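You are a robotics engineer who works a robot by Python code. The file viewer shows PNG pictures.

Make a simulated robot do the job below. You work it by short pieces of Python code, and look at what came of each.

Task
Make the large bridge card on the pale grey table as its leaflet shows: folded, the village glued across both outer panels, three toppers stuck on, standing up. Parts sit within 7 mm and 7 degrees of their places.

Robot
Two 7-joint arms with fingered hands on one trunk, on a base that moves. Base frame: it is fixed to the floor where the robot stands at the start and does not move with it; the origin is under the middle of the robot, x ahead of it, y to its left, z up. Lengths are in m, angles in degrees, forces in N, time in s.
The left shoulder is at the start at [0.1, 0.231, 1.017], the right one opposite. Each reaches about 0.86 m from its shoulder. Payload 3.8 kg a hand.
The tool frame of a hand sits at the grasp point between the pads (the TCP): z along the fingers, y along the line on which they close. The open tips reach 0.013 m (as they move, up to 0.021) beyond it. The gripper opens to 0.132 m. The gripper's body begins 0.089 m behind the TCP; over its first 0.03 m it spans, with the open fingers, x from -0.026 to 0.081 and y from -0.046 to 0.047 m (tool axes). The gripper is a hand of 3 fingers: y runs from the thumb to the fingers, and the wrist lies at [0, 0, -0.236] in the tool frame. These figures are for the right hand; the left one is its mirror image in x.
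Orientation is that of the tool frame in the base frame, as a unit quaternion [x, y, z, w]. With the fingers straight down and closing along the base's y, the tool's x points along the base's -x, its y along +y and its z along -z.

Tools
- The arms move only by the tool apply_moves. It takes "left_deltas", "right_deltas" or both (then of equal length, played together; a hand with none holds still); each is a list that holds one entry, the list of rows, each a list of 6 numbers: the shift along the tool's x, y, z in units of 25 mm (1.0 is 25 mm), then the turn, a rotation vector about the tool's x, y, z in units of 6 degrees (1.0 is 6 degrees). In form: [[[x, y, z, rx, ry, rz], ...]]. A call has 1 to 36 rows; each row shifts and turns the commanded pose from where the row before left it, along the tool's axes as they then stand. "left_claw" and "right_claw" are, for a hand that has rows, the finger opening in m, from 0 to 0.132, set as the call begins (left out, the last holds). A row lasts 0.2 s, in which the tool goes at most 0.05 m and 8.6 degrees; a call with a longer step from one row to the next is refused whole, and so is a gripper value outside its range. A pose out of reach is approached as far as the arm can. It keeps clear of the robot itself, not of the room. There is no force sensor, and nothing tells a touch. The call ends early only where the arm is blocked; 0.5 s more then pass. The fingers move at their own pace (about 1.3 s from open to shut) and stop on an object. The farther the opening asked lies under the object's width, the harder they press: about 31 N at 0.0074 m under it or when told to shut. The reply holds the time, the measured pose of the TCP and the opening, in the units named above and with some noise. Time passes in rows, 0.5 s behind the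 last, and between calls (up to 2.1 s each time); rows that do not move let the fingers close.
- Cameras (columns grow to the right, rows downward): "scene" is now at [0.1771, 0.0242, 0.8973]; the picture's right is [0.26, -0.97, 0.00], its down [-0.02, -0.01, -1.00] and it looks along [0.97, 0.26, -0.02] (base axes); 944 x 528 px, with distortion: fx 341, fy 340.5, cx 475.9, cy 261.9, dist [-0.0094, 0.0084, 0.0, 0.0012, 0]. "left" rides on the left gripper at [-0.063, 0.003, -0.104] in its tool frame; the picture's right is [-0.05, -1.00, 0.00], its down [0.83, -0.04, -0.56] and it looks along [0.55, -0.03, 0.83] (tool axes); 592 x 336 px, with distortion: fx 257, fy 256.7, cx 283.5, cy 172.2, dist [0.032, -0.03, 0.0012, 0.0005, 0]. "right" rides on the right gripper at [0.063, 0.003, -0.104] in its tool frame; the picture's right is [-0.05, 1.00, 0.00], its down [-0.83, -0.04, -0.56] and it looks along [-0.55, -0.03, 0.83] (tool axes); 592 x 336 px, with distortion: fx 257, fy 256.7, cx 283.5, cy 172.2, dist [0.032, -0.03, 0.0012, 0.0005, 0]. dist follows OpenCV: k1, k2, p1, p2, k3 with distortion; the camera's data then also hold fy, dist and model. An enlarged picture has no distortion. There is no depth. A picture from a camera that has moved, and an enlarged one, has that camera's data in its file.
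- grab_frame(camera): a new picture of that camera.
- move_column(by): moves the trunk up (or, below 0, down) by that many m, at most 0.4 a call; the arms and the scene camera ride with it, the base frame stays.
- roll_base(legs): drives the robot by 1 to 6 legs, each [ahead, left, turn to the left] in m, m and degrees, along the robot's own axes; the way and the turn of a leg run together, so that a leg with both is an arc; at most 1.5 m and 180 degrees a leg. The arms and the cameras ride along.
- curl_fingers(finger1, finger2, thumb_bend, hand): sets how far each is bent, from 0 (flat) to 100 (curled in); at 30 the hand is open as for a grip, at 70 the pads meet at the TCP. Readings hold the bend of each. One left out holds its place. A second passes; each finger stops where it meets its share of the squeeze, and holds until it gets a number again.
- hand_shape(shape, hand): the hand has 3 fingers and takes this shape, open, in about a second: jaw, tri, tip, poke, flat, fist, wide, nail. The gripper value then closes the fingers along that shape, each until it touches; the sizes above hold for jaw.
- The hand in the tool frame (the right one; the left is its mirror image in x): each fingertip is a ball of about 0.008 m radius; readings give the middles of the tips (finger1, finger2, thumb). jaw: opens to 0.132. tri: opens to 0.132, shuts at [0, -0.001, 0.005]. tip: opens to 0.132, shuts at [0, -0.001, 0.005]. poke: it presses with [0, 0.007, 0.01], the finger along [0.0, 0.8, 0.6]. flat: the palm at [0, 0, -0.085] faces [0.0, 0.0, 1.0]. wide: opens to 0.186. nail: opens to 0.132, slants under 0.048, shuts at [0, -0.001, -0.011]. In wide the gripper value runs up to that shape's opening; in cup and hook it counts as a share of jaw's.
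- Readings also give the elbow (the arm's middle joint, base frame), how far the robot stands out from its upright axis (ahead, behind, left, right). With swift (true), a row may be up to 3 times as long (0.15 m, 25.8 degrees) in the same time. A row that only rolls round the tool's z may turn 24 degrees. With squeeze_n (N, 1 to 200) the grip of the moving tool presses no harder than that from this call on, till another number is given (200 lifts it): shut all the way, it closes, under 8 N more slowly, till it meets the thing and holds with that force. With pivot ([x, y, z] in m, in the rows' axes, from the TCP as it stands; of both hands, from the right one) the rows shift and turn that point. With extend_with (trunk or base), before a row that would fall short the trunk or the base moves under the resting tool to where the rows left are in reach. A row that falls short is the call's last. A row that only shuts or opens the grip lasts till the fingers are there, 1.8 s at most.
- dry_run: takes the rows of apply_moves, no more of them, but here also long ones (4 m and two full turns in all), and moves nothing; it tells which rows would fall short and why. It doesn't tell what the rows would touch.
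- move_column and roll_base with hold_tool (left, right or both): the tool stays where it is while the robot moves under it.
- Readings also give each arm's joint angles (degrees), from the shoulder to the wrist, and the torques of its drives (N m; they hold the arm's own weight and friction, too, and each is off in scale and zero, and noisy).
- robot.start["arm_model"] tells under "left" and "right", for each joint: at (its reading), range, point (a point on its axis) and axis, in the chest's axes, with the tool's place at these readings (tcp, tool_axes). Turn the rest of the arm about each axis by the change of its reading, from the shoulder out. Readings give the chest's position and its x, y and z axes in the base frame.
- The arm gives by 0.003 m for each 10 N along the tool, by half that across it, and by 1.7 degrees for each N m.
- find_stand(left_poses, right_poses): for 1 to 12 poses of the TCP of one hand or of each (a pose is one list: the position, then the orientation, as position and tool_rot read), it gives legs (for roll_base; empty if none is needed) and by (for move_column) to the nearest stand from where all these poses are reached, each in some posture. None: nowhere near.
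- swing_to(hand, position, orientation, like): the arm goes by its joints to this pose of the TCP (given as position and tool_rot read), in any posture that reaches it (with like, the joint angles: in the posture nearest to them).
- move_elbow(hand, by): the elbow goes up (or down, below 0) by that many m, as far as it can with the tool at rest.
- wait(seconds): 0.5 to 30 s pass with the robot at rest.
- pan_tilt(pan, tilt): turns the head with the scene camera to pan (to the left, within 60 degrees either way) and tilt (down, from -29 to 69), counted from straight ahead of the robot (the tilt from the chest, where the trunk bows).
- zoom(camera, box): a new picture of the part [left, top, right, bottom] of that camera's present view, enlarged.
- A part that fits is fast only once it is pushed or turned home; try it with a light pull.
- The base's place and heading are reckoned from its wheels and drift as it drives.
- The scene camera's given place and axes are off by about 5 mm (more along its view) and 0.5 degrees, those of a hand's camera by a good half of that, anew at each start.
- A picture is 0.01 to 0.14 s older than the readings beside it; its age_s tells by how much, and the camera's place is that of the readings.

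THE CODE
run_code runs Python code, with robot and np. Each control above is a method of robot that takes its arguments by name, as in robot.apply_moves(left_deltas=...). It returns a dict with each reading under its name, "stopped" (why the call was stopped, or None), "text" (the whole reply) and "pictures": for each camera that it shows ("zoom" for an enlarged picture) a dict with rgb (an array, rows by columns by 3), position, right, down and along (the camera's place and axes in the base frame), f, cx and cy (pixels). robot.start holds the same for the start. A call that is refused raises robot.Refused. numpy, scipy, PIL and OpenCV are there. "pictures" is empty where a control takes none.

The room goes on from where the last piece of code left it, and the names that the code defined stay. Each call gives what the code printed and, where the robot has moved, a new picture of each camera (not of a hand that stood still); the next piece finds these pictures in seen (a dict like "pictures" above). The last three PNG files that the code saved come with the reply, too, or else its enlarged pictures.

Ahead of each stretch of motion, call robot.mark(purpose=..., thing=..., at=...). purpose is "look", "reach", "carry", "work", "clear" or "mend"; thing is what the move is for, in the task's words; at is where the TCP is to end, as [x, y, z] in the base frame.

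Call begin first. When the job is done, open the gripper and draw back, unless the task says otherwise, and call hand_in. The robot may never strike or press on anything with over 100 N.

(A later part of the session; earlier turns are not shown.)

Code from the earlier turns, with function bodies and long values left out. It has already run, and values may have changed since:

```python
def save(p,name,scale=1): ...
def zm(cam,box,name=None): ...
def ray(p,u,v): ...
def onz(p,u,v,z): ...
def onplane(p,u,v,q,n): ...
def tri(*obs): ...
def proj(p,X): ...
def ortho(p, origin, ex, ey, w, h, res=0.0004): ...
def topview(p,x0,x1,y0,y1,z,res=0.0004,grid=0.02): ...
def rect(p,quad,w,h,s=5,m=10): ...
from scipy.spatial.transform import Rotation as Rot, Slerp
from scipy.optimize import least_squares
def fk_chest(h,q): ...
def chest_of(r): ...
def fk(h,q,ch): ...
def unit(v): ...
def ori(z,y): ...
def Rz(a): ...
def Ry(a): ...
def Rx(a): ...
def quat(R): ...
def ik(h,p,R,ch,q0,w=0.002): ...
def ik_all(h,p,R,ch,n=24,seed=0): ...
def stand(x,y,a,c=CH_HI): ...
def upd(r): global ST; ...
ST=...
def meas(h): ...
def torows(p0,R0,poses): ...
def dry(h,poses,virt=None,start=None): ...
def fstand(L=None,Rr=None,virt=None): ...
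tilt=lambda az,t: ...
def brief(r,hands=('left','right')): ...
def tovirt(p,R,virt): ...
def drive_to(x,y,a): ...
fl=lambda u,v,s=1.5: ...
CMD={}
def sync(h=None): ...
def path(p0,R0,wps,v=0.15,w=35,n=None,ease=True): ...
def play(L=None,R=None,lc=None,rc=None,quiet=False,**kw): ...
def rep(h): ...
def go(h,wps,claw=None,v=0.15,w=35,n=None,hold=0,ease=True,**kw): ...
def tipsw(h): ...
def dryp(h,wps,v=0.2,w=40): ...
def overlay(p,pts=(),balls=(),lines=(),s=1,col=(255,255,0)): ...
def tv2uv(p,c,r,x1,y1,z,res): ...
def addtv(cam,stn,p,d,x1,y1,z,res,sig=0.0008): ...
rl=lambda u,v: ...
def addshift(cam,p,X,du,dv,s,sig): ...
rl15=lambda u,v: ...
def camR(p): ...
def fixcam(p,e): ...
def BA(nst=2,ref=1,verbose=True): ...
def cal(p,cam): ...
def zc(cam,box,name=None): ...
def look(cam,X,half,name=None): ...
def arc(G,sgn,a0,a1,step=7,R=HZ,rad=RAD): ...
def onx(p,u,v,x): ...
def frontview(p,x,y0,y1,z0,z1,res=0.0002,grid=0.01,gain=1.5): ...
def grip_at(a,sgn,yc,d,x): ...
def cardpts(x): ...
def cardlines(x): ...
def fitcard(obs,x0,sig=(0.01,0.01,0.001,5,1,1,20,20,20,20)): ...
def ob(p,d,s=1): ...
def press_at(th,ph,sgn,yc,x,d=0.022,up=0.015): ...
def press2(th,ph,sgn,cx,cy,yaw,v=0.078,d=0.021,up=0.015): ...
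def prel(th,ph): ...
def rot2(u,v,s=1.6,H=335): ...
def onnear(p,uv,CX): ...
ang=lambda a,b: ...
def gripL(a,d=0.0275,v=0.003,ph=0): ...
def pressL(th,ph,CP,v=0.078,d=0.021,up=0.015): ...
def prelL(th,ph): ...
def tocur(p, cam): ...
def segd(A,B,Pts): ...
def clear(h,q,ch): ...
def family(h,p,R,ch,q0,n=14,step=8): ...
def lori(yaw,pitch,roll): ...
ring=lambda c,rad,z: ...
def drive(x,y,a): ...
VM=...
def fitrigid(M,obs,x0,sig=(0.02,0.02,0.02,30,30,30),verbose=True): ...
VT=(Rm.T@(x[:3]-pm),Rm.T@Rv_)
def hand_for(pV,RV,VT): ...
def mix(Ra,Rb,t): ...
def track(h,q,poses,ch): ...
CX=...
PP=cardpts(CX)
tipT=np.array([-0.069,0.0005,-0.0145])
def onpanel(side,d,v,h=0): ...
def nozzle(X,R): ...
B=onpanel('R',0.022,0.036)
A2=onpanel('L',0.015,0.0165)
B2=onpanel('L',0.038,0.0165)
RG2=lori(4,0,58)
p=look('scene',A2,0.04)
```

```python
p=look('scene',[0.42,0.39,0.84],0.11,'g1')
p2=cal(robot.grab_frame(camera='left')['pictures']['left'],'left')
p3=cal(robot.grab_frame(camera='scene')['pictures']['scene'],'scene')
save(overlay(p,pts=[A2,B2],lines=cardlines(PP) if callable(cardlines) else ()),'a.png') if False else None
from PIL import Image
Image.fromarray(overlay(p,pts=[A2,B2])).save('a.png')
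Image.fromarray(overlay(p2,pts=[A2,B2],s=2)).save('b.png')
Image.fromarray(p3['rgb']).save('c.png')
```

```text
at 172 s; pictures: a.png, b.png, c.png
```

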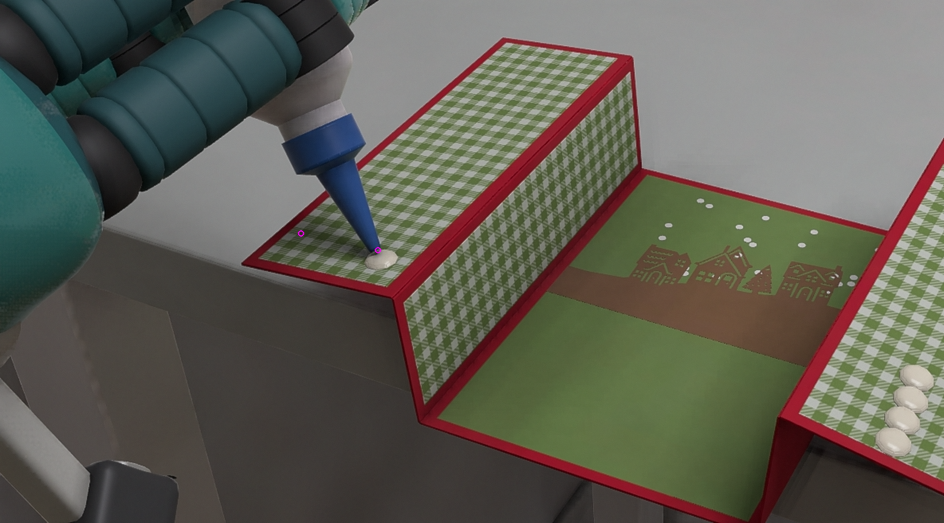

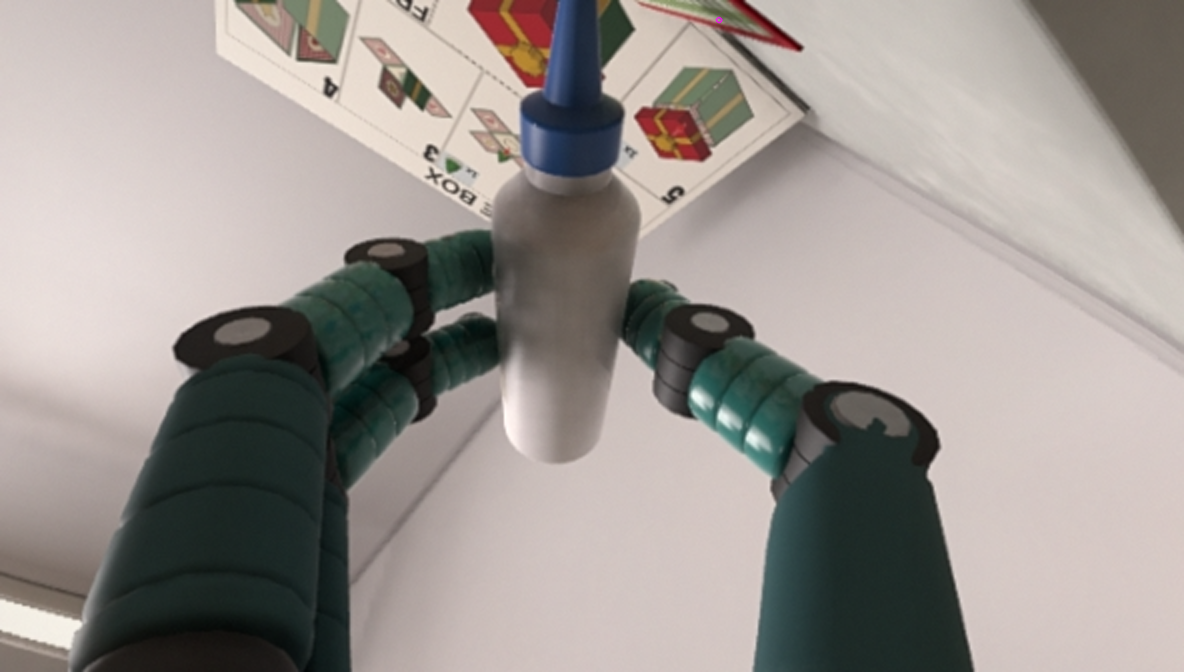

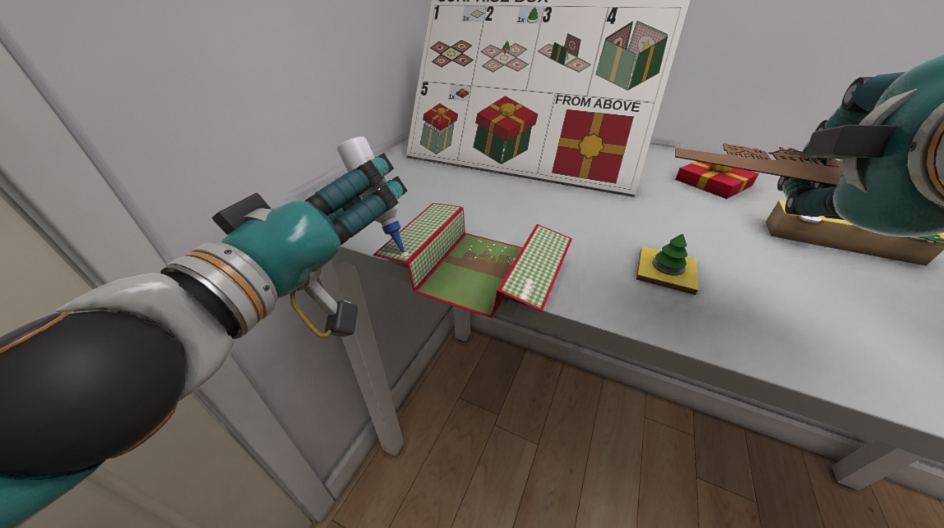

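```python
line=[nozzle(A2+(B2-A2)*t+[0,0,0.005],RG2) for t in np.linspace(0,1,8)[1:]]
ups=[nozzle(B2+[0,0,h],lori(4,0,r)) for h,r in ((0.012,56),(0.025,48),(0.04,36))]
print([u[0] for u in ups])
pend=ups[-1]
rest=path(*pend,[(np.array([0.40,0.49,0.94]),lori(0,5,0)),(np.array([0.39,0.53,0.95]),lori(0,5,-70))],v=0.15,w=40,ease=False)
allp=line+ups+rest
print(len(allp))
print(dry('left',allp[:36],start=CMD['left']))
q=np.array(ST['left_joint angles'])
for p,R in allp[::3]+[allp[-1]]:
    print(p.round(3), (p+R@tipT).round(3))
```

```text
[array([0.4283, 0.4786, 0.9054]), array([0.4278, 0.4861, 0.9125]), array([0.4272, 0.4957, 0.9167])]
24
every row is in reach
left fingertips at the last pose, as now bent (base frame): [[0.399, 0.544, 0.967], [0.396, 0.553, 0.945], [0.395, 0.509, 0.942]]
[0.429 0.457 0.901] [0.417 0.419 0.843]
[0.429 0.467 0.901] [0.417 0.429 0.842]
[0.428 0.477 0.9  ] [0.417 0.439 0.842]
[0.427 0.496 0.917] [0.417 0.439 0.877]
[0.407 0.49  0.934] [0.394 0.423 0.919]
[0.398 0.491 0.942] [0.384 0.423 0.955]
[0.393 0.499 0.947] [0.382 0.441 0.985]
[0.391 0.515 0.949] [0.381 0.476 1.007]
[0.39 0.53 0.95] [0.381 0.507 1.016]
at 172 s; pictures: scene
```

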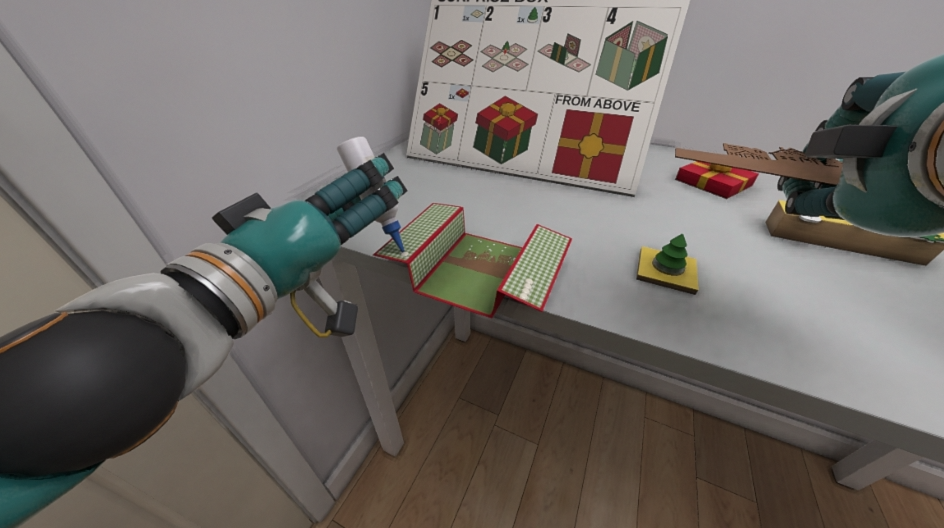

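```python
robot.mark(purpose='work',thing='glue on the left outer panel',at=list(line[-1][0]))
play(L=line+ups[:1],lc=0,squeeze_n=5,quiet=True)
robot.mark(purpose='clear',thing='glue bottle',at=[0.39,0.53,0.95])
play(L=ups[1:]+rest,lc=0,squeeze_n=5)
p=look('scene',[0.44,0.353,0.84],0.12,'g2')
Image.fromarray(overlay(p,lines=cardlines(CX))).save('a.png')
save(p,'b.png')
```

```text
Traceback (most recent call last):
  File "code101", line 4, in <module>
    play(L=ups[1:]+rest,lc=0,squeeze_n=5)
    ~~~~^^^^^^^^^^^^^^^^^^^^^^^^^^^^^^^^^
  File "code24", line 37, in play
    r=robot.apply_moves(**args);upd(r)
Refused: row 2 steps farther than a row can; nothing moved
at 174 s; pictures: scene, left
```

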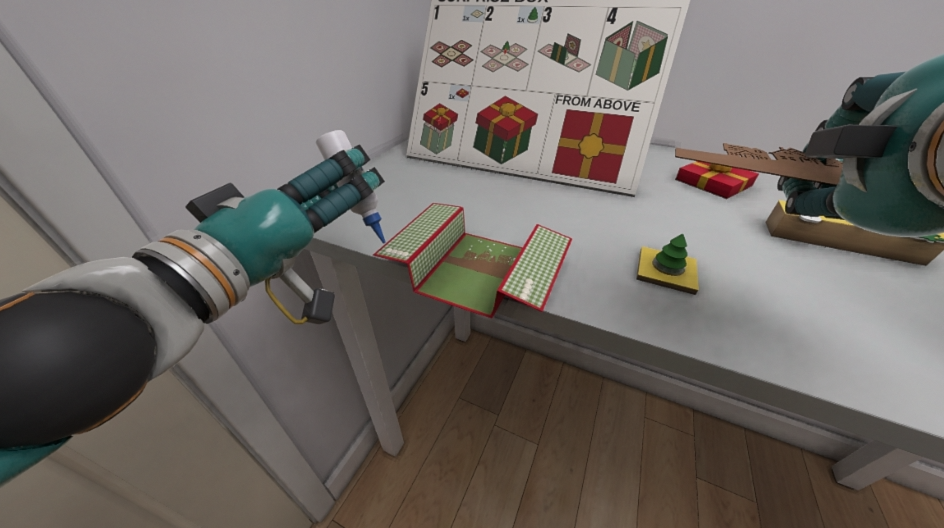

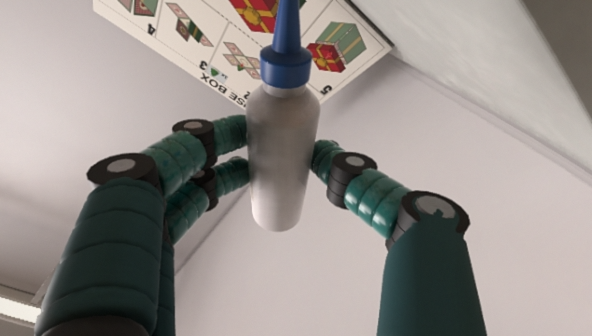

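```python
Lp=path(*CMD['left'],ups[1:]+[(np.array([0.40,0.49,0.94]),lori(0,5,0)),(np.array([0.39,0.53,0.95]),lori(0,5,-70))],v=0.15,w=40)
print(len(Lp))
RVt=Rz(0.85)
cen=(PP['n1']+PP['n4'])/2
BLt=np.array([cen[0],cen[1],0.8400])+RVt@np.array([0,0.0889,0])
print(cen,BLt)
pT,RT=hand_for(BLt,RVt,VT);print(pT)
Rp=path(*CMD['right'],[(np.array([0.50,0.24,0.935]),mix(CMD['right'][1],RT,0.7) if False else RT),(pT+[0,0,0.022],RT)],v=0.11,w=30)
print(len(Rp))
print(dry('left',Lp,start=CMD['left']))
print(dry('right',Rp+[(pT,RT),(pT-[0,0,0.004],RT),(pT-[0.04,0,0.004],RT),(pT-[0.08,0,0.004],RT)],start=CMD['right']))
```

```text
18
[0.4014 0.3529 0.8393] [0.4001 0.4418 0.84  ]
[0.4657 0.3391 0.8397]
16
every row is in reach
left fingertips at the last pose, as now bent (base frame): [[0.399, 0.544, 0.967], [0.396, 0.554, 0.945], [0.395, 0.509, 0.942]]
every row is in reach
right fingertips at the last pose, as now bent (base frame): [[0.39, 0.328, 0.83], [0.389, 0.352, 0.829], [0.391, 0.34, 0.839]]
at 174 s; pictures: scene
```

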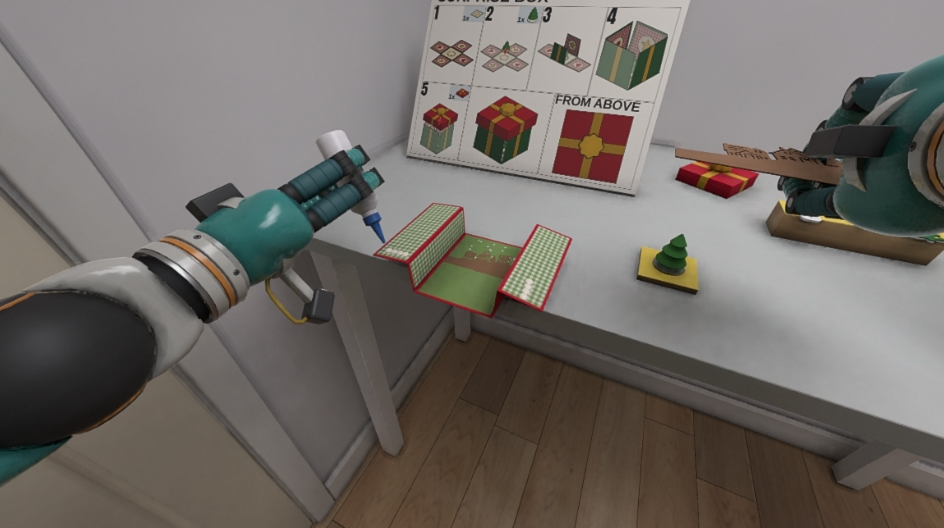

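```python
Rp=path(*CMD['right'],[(np.array([0.50,0.24,0.93]),RT),(pT+[0,0,0.05],RT),(pT+[0,0,0.02],RT)],v=0.11,w=30)
Rp=[CMD['right']]*5+Rp
robot.mark(purpose='carry',thing='village',at=list(pT+[0,0,0.02]))
play(L=Lp,R=Rp,lc=0,rc=0,squeeze_n=4.5)
ps=look('scene',[0.44,0.353,0.85],0.13,'v1')
pr=cal(robot.grab_frame(camera='right')['pictures']['right'],'right')
pl=cal(robot.grab_frame(camera='left')['pictures']['left'],'left')
def vpts(h='right',VT_=None):
    p,R=meas(h);VT_=VT_ or VT
    return {k:p+R@(VT_[0]+VT_[1]@np.r_[m,0]) for k,m in VM.items()}
V=vpts()
Image.fromarray(overlay(ps,pts=list(V.values()),lines=cardlines(CX))).save('a.png')
Image.fromarray(overlay(pr,pts=list(V.values()),lines=cardlines(CX),s=2)).save('b.png')
Image.fromarray(overlay(pl,pts=list(V.values()),lines=cardlines(CX),s=2)).save('c.png')
```

```text
t 178.5 left [0.3917 0.53   0.9499] err mm [ 1.7  0.  -0.1] rot [ 0.1  0.  -0. ] open 0.0246 bend [63.0, 62.0, 62.0]
    q [5.6, 27.9, -9.3, 120.3, 30.6, -25.5, 68.2] elbow [-0.1338, 0.5115, 0.8932] tq [6.72, 3.6, 2.77, 5.67, 0.02, 1.09, 0.04]
    tips [[-0.0115, 0.0203, 0.0062], [0.0124, 0.0214, 0.0045], [0.0002, -0.0218, 0.003]]
t 178.5 right [0.4662 0.3397 0.86  ] err mm [0.5 0.6 0.3] rot [-0.  -0.2 -0.1] open 0.0001 bend [71.0, 72.0, 70.0]
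    q [35.8, 0.5, -54.4, 90.1, -46.5, -95.8, -106.1] elbow [0.2492, 0.0356, 0.9038] tq [7.93, -3.07, 1.87, 3.84, -0.92, 0.24, -0.06]
    tips [[0.0116, 0.0038, 0.0044], [-0.0121, 0.0034, 0.0045], [-0.0003, -0.0049, 0.0027]]
at 179 s; pictures: scene, right, left, a.png, b.png, c.png
```

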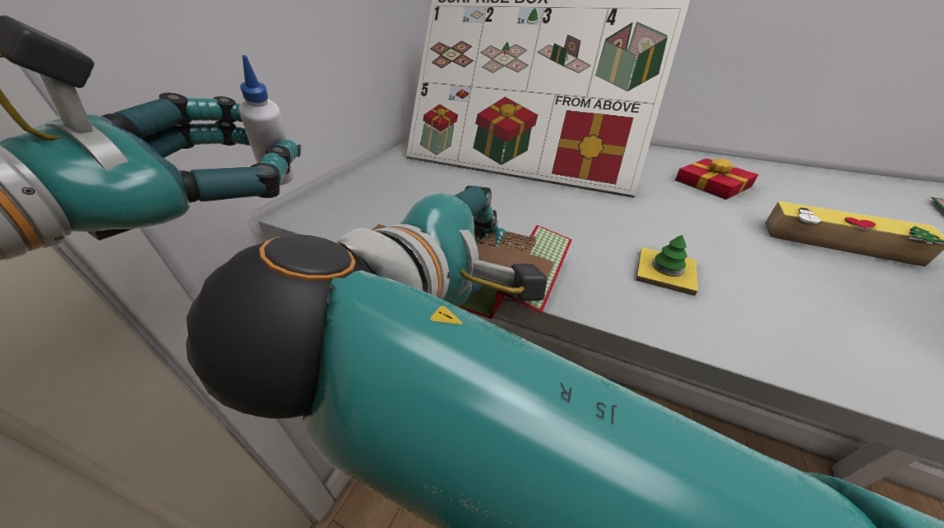

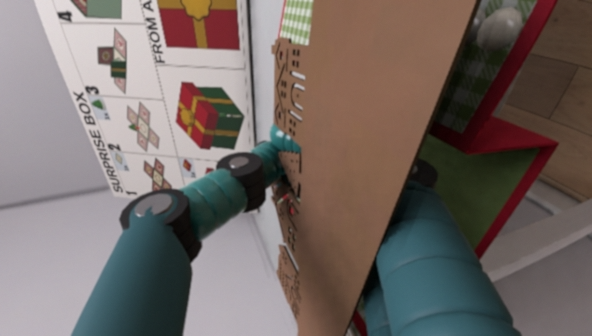

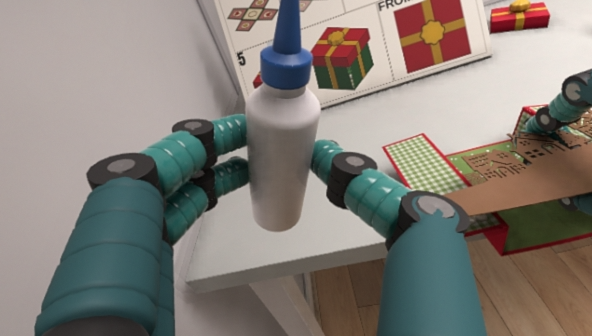

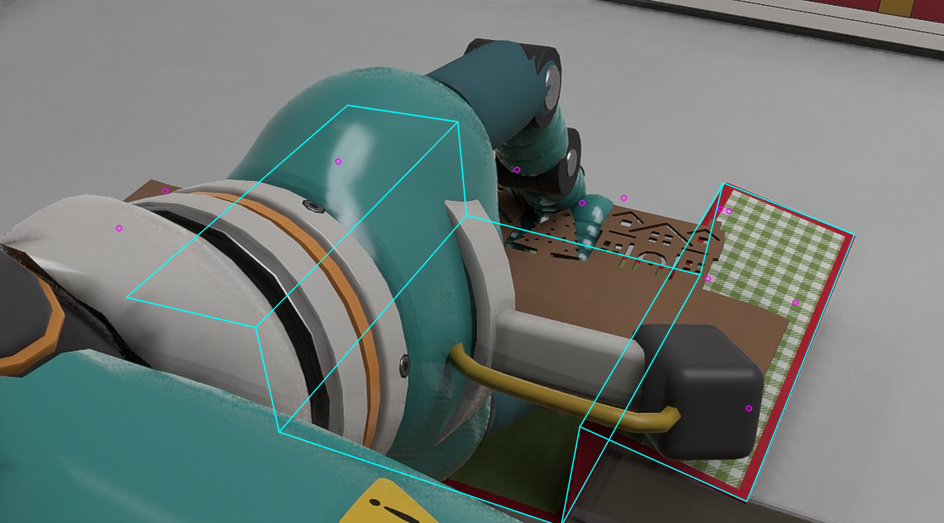

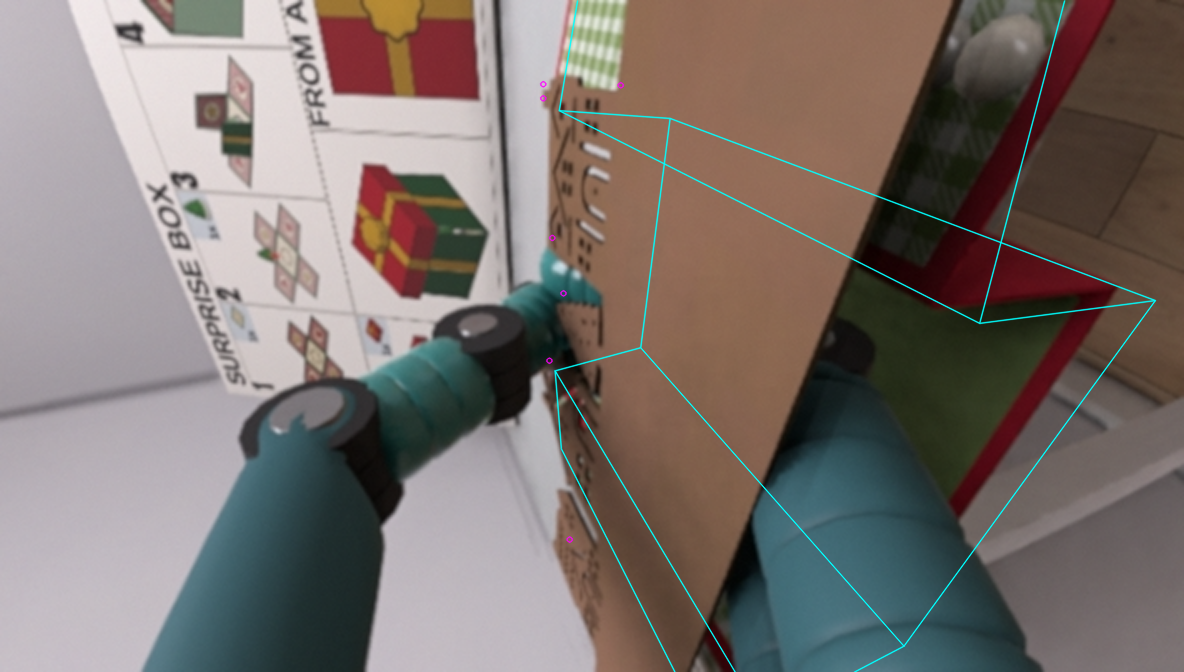

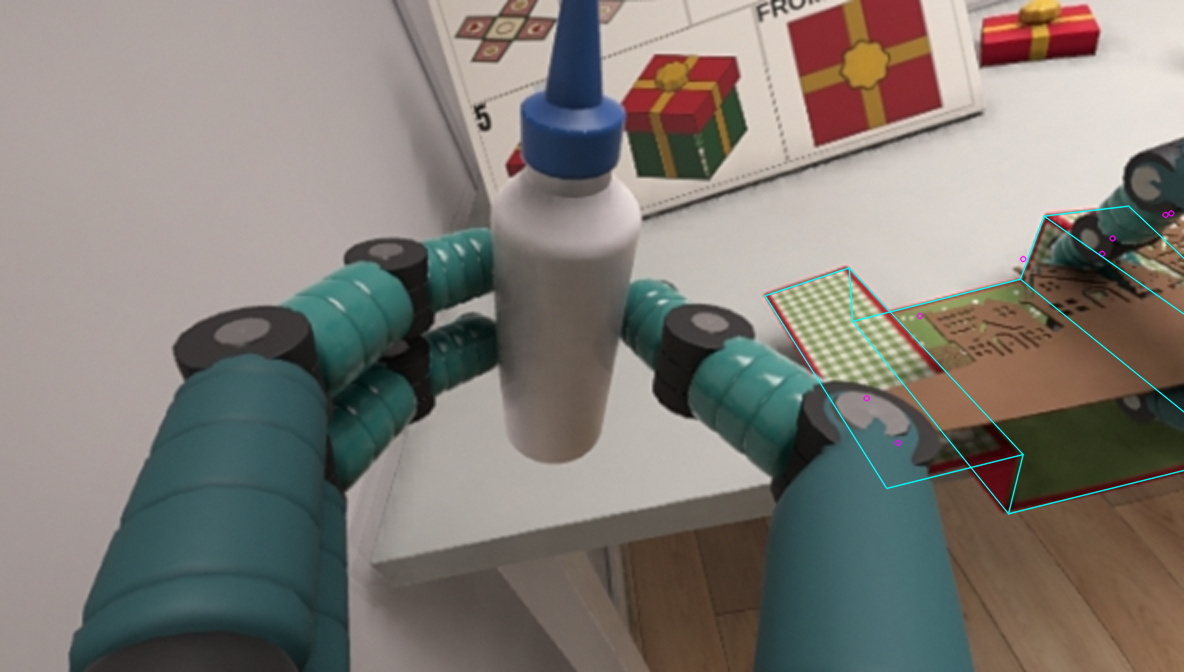

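```python
s1=look('scene',V['H3R'],0.05,'s1')
s2=look('scene',V['TL'],0.04,'s2')
l1=look('left',(V['H1']+V['PK'])/2+[-0.02,0,0],0.07,'l1')
for n,p in (('a',s1),('b',s2),('c',l1)): Image.fromarray(overlay(p,pts=list(V.values()))).save(n+'.png')
print(s1['rgb'].shape,l1['rgb'].shape)
```

```text
(523, 944, 3) (335, 592, 3)
at 179 s; pictures: a.png, b.png, c.png
```

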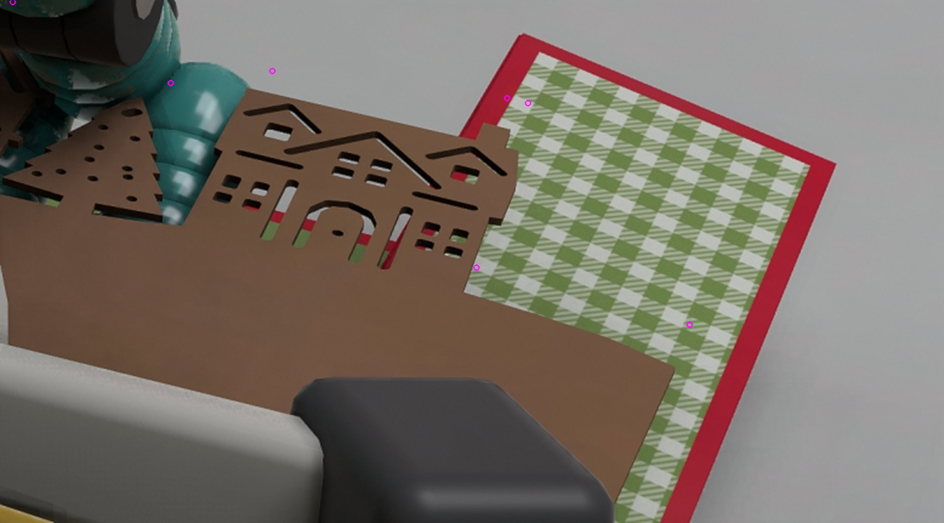

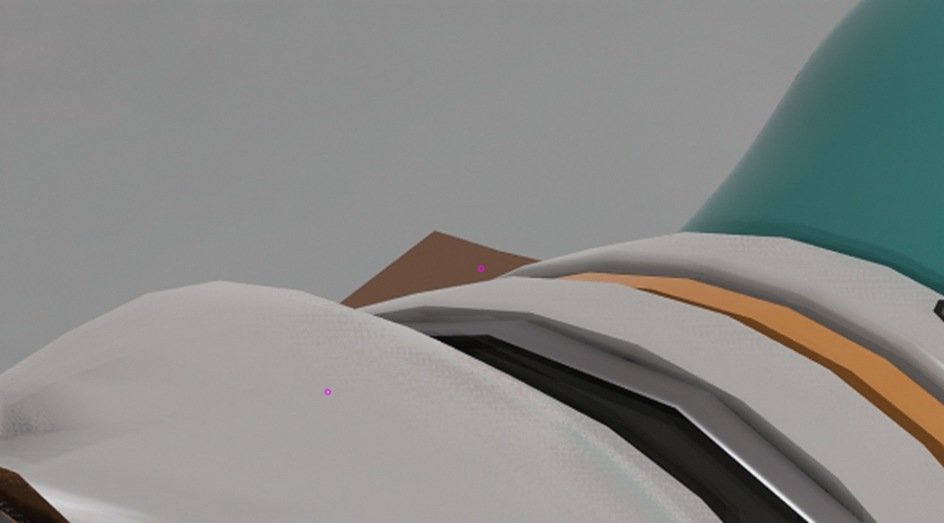

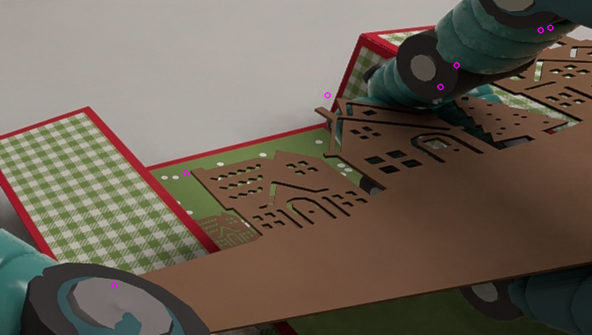

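```python
r1=zc('right',[230,0,410,102],'r1')
l2=zc('left',[400,100,592,270],'l2')
save(r1,'a.png',2);save(l2,'b.png',2);save(pr,'c.png',2)
print(r1['rgb'].shape,l2['rgb'].shape)
```

```text
(335, 592, 3) (335, 592, 3)
at 179 s; pictures: a.png, b.png, c.png
```

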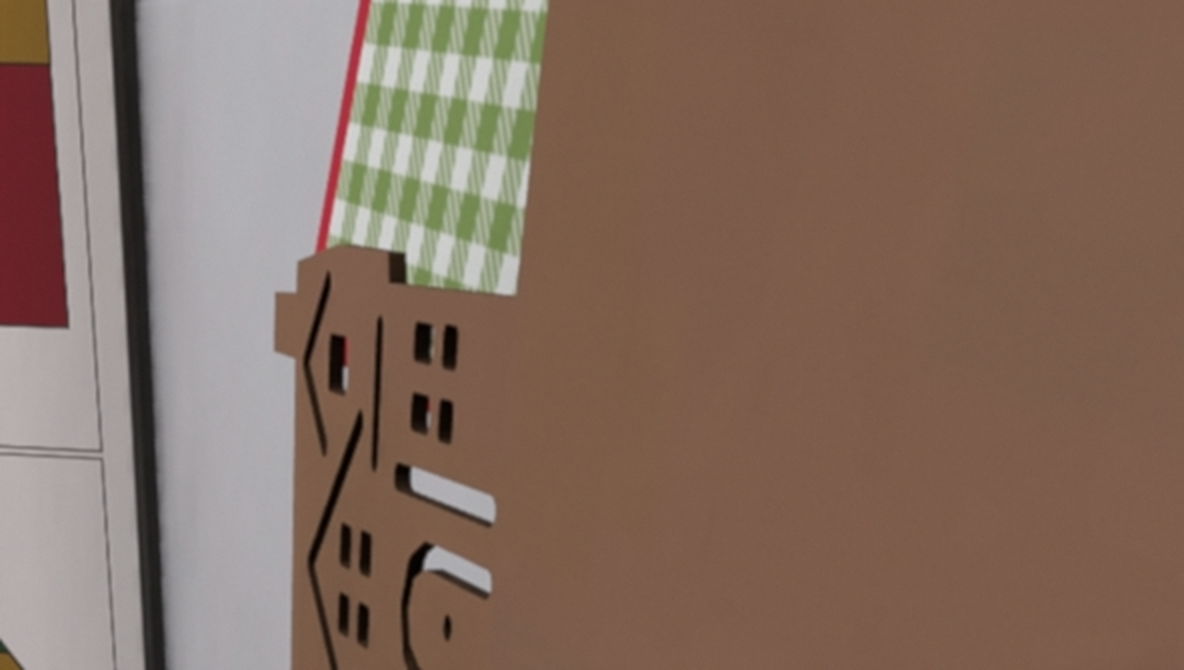

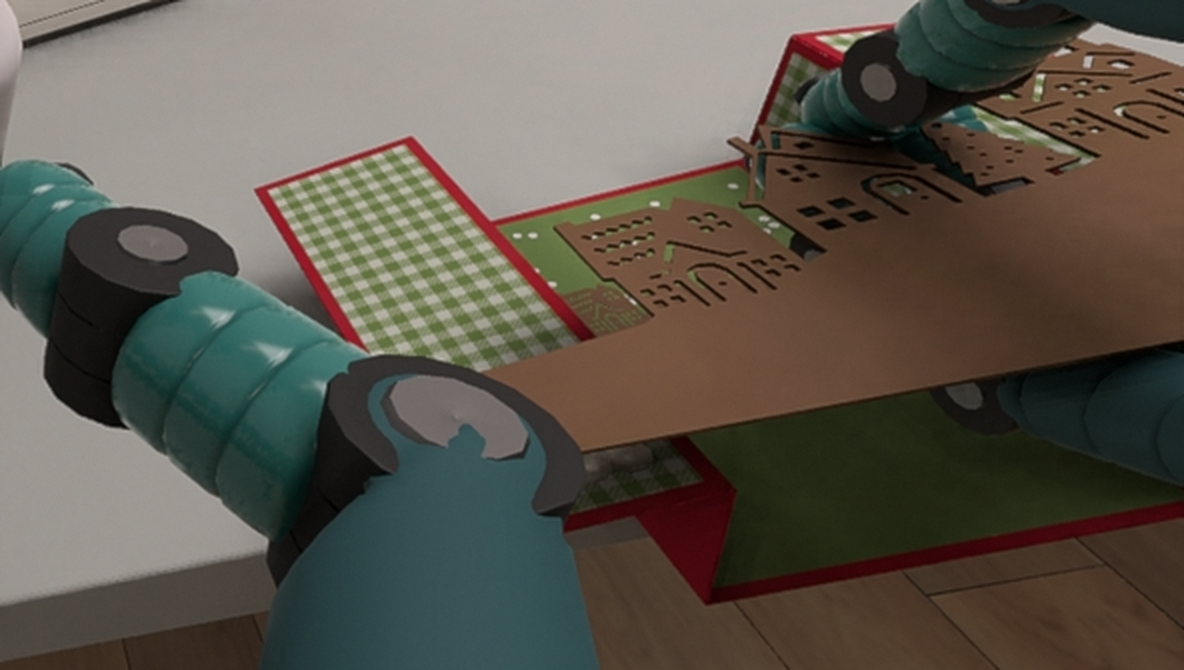

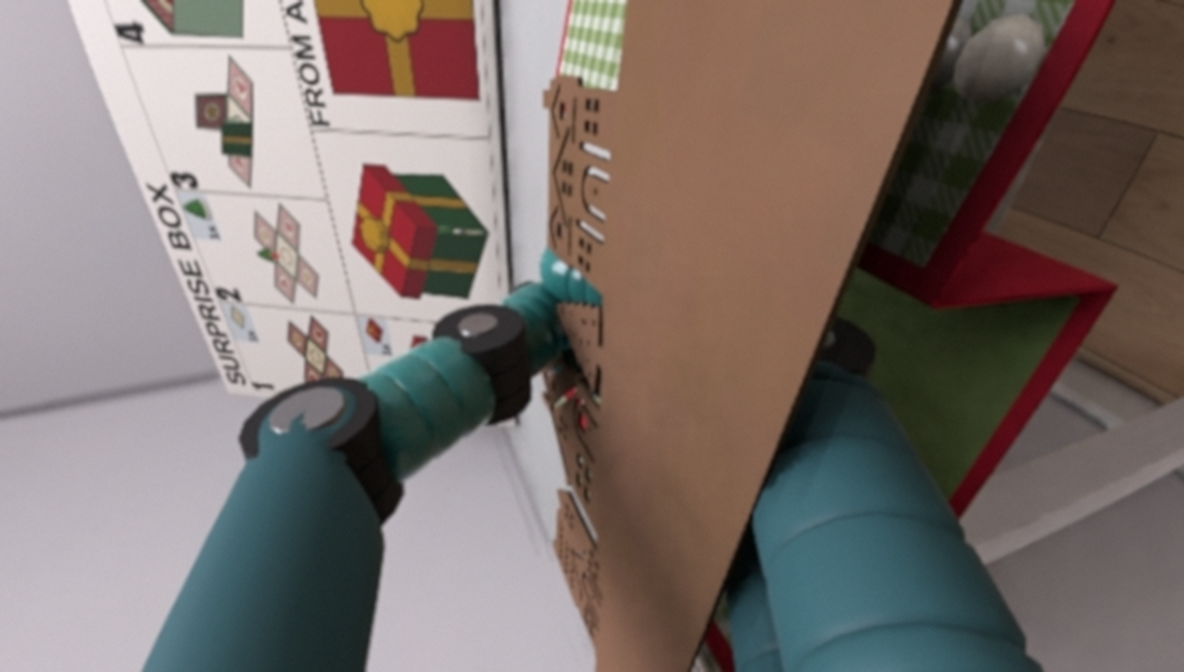

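```python
obsV=ob(s1,{'H3':(247,88),'CH':(484,124),'CH2':(510,129),'H3R':(464,292),'TR':(675,368),'TT':(143,98)})+ob(s2,{'TL':(435,231)})+ob(l2,{'H1':(555,225),'TT':(942,121)},2)
linesV=ob(l2,{'a':(586,450),'b':(900,391),'c':(1180,338)},2)
def fitV(obs,lines,x0,sig=(0.02,0.02,0.02,30,30,30)):
    def f(x):
        R=Rz(x[3])@Ry(x[4])@Rx(x[5]);res=[]
        for p,k,u,v in obs:
            o,d=ray(p,u,v);w=x[:3]+R@np.r_[VM[k],0]-o;res+=list((w-d*(w@d))/0.0003)
        for p,k,u,v in lines:
            o,d=ray(p,u,v);n=unit(np.cross(d,R[:,1]));res.append(((x[:3]-o)@n)/0.0003)
        return np.r_[res,(x-np.array(x0))/np.array(sig)]
    s=least_squares(f,np.array(x0,float),x_scale=sig)
    print('pose',s.x.round(4),'res',(np.linalg.norm(s.fun[:3*len(obs)].reshape(-1,3),axis=1)*0.3).round(1),(s.fun[3*len(obs):3*len(obs)+len(lines)]*0.3).round(1))
    return s.x,Rz(s.x[3])@Ry(s.x[4])@Rx(s.x[5])
xV,RV=fitV(obsV,linesV,np.r_[V['BL'],0.85,0,0])
print('predicted',{k:v.round(4) for k,v in V.items() if k in('BL','BR','CH')})
print('fit',{k:(xV[:3]+RV@np.r_[VM[k],0]).round(4) for k in('BL','BR','CH')})
# card in the same pictures
obsC=ob(s1,{'f4':(521,34),'f5':(836,163)})+ob(l2,{'f0':(254,189),'f1':(412,137),'n1':(737,491),'n2':(707,603),'f4':(792,36)},2)
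for p,k,u,v in obsC:
    o,d=ray(p,u,v);w=PP[k]-o;print(k,((w-d*(w@d))*1000).round(1))
for k,uv in {'n4':(937,305),'n3':(1116,287)}.items():
    o,d=ray(pr,uv[0]/2,uv[1]/2);w=PP[k]-o;print('right cam',k,((w-d*(w@d))*1000).round(1),d)
```

```text
pose [ 0.397   0.444   0.8671 -0.665   1.9564  1.368 ] res [0.8 0.8 0.5 1.3 1.3 0.8 0.6 1.3 1.5] [-0.  -0.3 -0.5]
predicted {'BL': array([0.4008, 0.4425, 0.8601]), 'CH': array([0.4807, 0.2955, 0.8604]), 'BR': array([0.4031, 0.2647, 0.8601])}
fit {'BL': array([0.397 , 0.444 , 0.8671]), 'BR': array([0.3948, 0.2662, 0.8628]), 'CH': array([0.4731, 0.2951, 0.8609])}
f4 [-0.3  1.  -0. ]
f5 [0.2 0.6 0.4]
f0 [-0.5 -0.3 -0.6]
f1 [-0.5 -0.5 -0.3]
n1 [-0.6 -0.8  0.1]
n2 [-0.8 -1.2  0.2]
f4 [ 0.3  0.9 -0.6]
right cam n4 [-3.6  0.4 -1.8] [ 0.4462  0.393  -0.804 ]
right cam n3 [-4.1 -0.  -1.4] [ 0.3004  0.3017 -0.9049]
at 179 s; pictures: none, as the robot has not moved
```

```python
obsVr=ob(r1,{'H3R':(517,295),'CH2':(275,293),'CH':(275,350)},2)+ob(pr,{'H3':(551,247),'H1':(556,540)},2)
linesVr=ob(pr,{'a':(951,2),'b':(830,310),'c':(692,668)},2)
obsCr=ob(pr,{'n4':(937,305),'n3':(1116,287)},2)
obsCl=[o for o in obsC if o[0] is l2];obsCs=[o for o in obsC if o[0] is s1]
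def joint(show=True):
    def camray(p,u,v,dx):
        o,d=ray(p,u,v);return o+dx[:3],Rot.from_rotvec(np.radians(dx[3:])).apply(d)
    grp=lambda p:0 if (p is s1 or p is s2) else (1 if (p is l2 or p is l1) else 2)
    def f(x):
        R=Rz(x[3])@Ry(x[4])@Rx(x[5]);res=[];D=[np.zeros(6),x[6:12],x[12:18]]
        for p,k,u,v in obsV+obsVr:
            o,d=camray(p,u,v,D[grp(p)]);w=x[:3]+R@np.r_[VM[k],0]-o;res+=list((w-d*(w@d))/0.0008)
        for p,k,u,v in obsC+obsCr:
            o,d=camray(p,u,v,D[grp(p)]);w=PP[k]-o;res+=list((w-d*(w@d))/0.0006)
        for p,k,u,v in linesV+linesVr:
            o,d=camray(p,u,v,D[grp(p)]);n=unit(np.cross(d,R[:,1]));res.append(((x[:3]-o)@n)/0.0005)
        return np.r_[res,x[6:9]/0.002,x[9:12]/0.5,x[12:15]/0.004,x[15:18]/1.0]
    s=least_squares(f,np.r_[xV,np.zeros(12)],x_scale=[.01]*3+[1]*3+([.01]*3+[1]*3)*2)
    print(s.x.round(4));n=len(obsV+obsVr+obsC+obsCr);print(np.linalg.norm(s.fun[:3*n].reshape(-1,3),axis=1).round(1),s.fun[3*n:].round(1))
    print('sd',np.sqrt(np.diag(np.linalg.inv(s.jac.T@s.jac)))[:6].round(4))
    return s.x
xj=joint();RVj=Rz(xj[3])@Ry(xj[4])@Rx(xj[5])
print({k:(xj[:3]+RVj@np.r_[VM[k],0]).round(4) for k in('BL','BR','CH')})
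```

```text
[ 0.3965  0.4436  0.8672 -0.2949  2.1067  1.4    -0.0006 -0.002  -0.0007 -0.0453  0.0679  0.4368 -0.0045 -0.0013  0.      0.3547  0.1757  0.2377]
[0.9 1.  0.5 1.4 1.7 1.  0.6 1.  2.2 1.  0.5 1.2 1.  1.5 1.7 1.2 0.4 0.8 0.2 0.9 1.2 0.4 0.4] [ 0.4 -0.2 -0.9 -0.1 -0.2  0.4 -0.3 -1.  -0.4 -0.1  0.1  0.9 -1.1 -0.3  0.   0.4  0.2  0.2]
sd [0.0009 0.0006 0.001  0.5424 0.6728 0.5311]
{'BL': array([0.3965, 0.4436, 0.8672]), 'BR': array([0.3954, 0.2659, 0.8629]), 'CH': array([0.4735, 0.2953, 0.8607])}
at 179 s; pictures: none, as the robot has not moved
```

```python
pc,Rc=CMD['right']
VT2=(Rc.T@(xj[:3]-pc),Rc.T@RVj)
BLt=np.array([0.4003,0.4403,0.8412])
pT,RT=hand_for(BLt,Rz(0.85)@Ry(0.5),VT2);print(pT,pT-pc)
robot.mark(purpose='carry',thing='village',at=list(pT))
go('right',[(pT+[0,0,0.008],RT),(pT,RT)],claw=0,v=0.025,w=8,squeeze_n=4)
p,R=CMD['right'];V={k:p+R@(VT2[0]+VT2[1]@np.r_[m,0]) for k,m in VM.items()}
s1=look('scene',V['H3R'],0.06,'s1')
l2=zc('left',[400,120,592,280],'l2')
pr=cal(robot.grab_frame(camera='right')['pictures']['right'],'right')
Image.fromarray(overlay(s1,pts=list(V.values()),lines=cardlines(CX))).save('a.png')
Image.fromarray(overlay(l2,pts=list(V.values()),s=2)).save('b.png')
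save(pr,'c.png',2)
```

```text
[0.4718 0.3371 0.8382] [ 0.0061 -0.002  -0.0215]
t 180.2 right [0.4728 0.338  0.8388] err mm [1.  0.9 0.6] rot [ 0.4 -0.  -0. ] open 0.0001 bend [71.0, 72.0, 70.0]
    q [35.2, 1.8, -55.7, 86.9, -47.1, -92.4, -103.5] elbow [0.2435, 0.0309, 0.9014] tq [8.01, -3.15, 1.59, 3.51, -0.93, 0.25, -0.08]
    tips [[0.0116, 0.0038, 0.0044], [-0.0121, 0.0034, 0.0045], [-0.0004, -0.0042, 0.0038]]
at 180 s; pictures: scene, right, a.png, b.png, c.png
```

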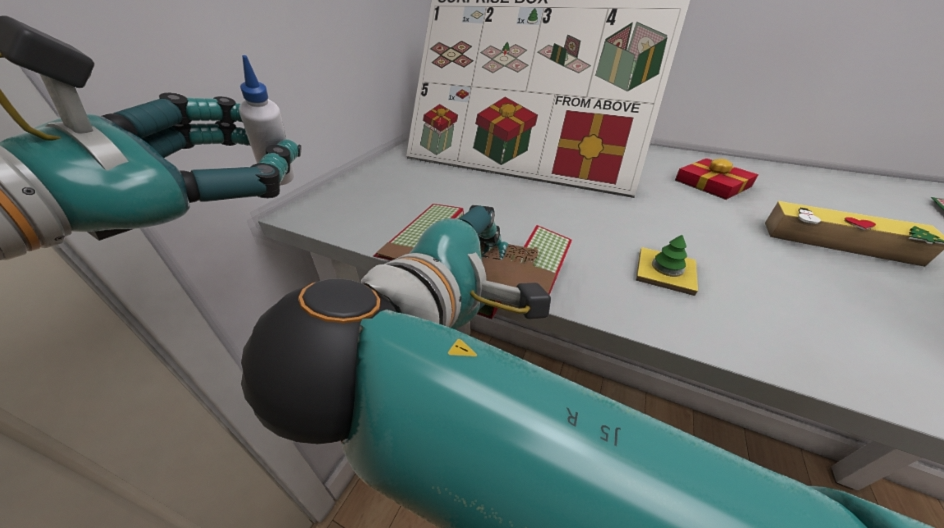

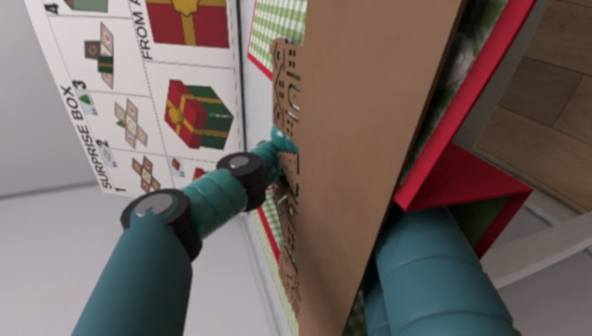

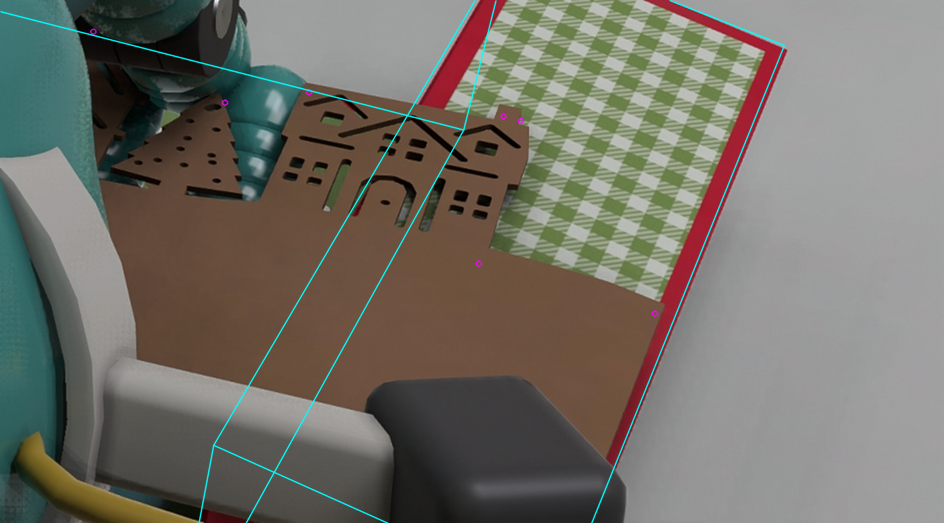

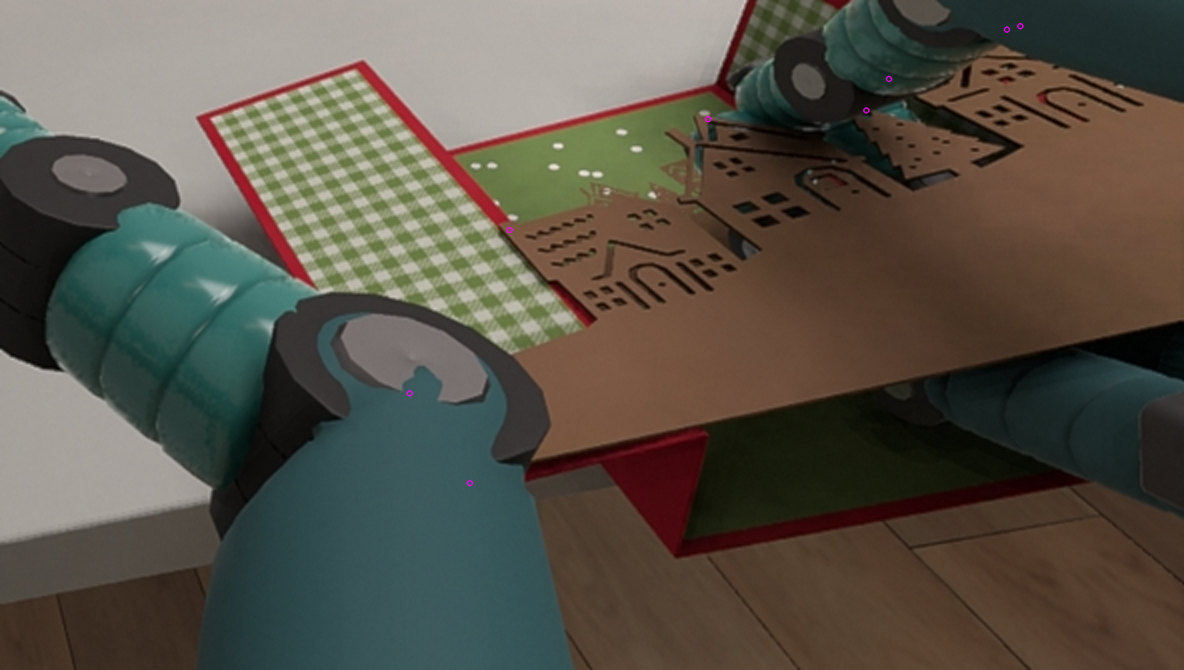

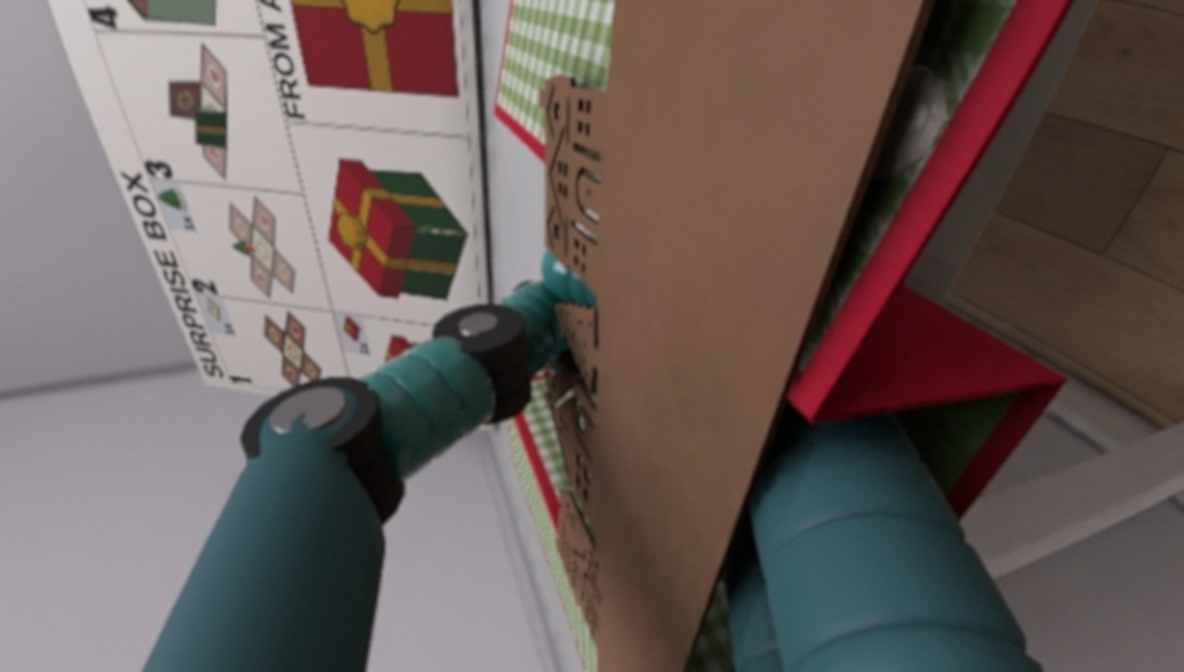

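```python
s3=look('scene',[0.46,0.43,0.84],0.06,'s3')
r2=zc('right',[330,130,570,266],'r2')
s4=look('scene',[0.46,0.29,0.84],0.09,'s4')
save(s3,'a.png');save(r2,'b.png',2);save(s4,'c.png')
```

```text
at 180 s; pictures: a.png, b.png, c.png
```

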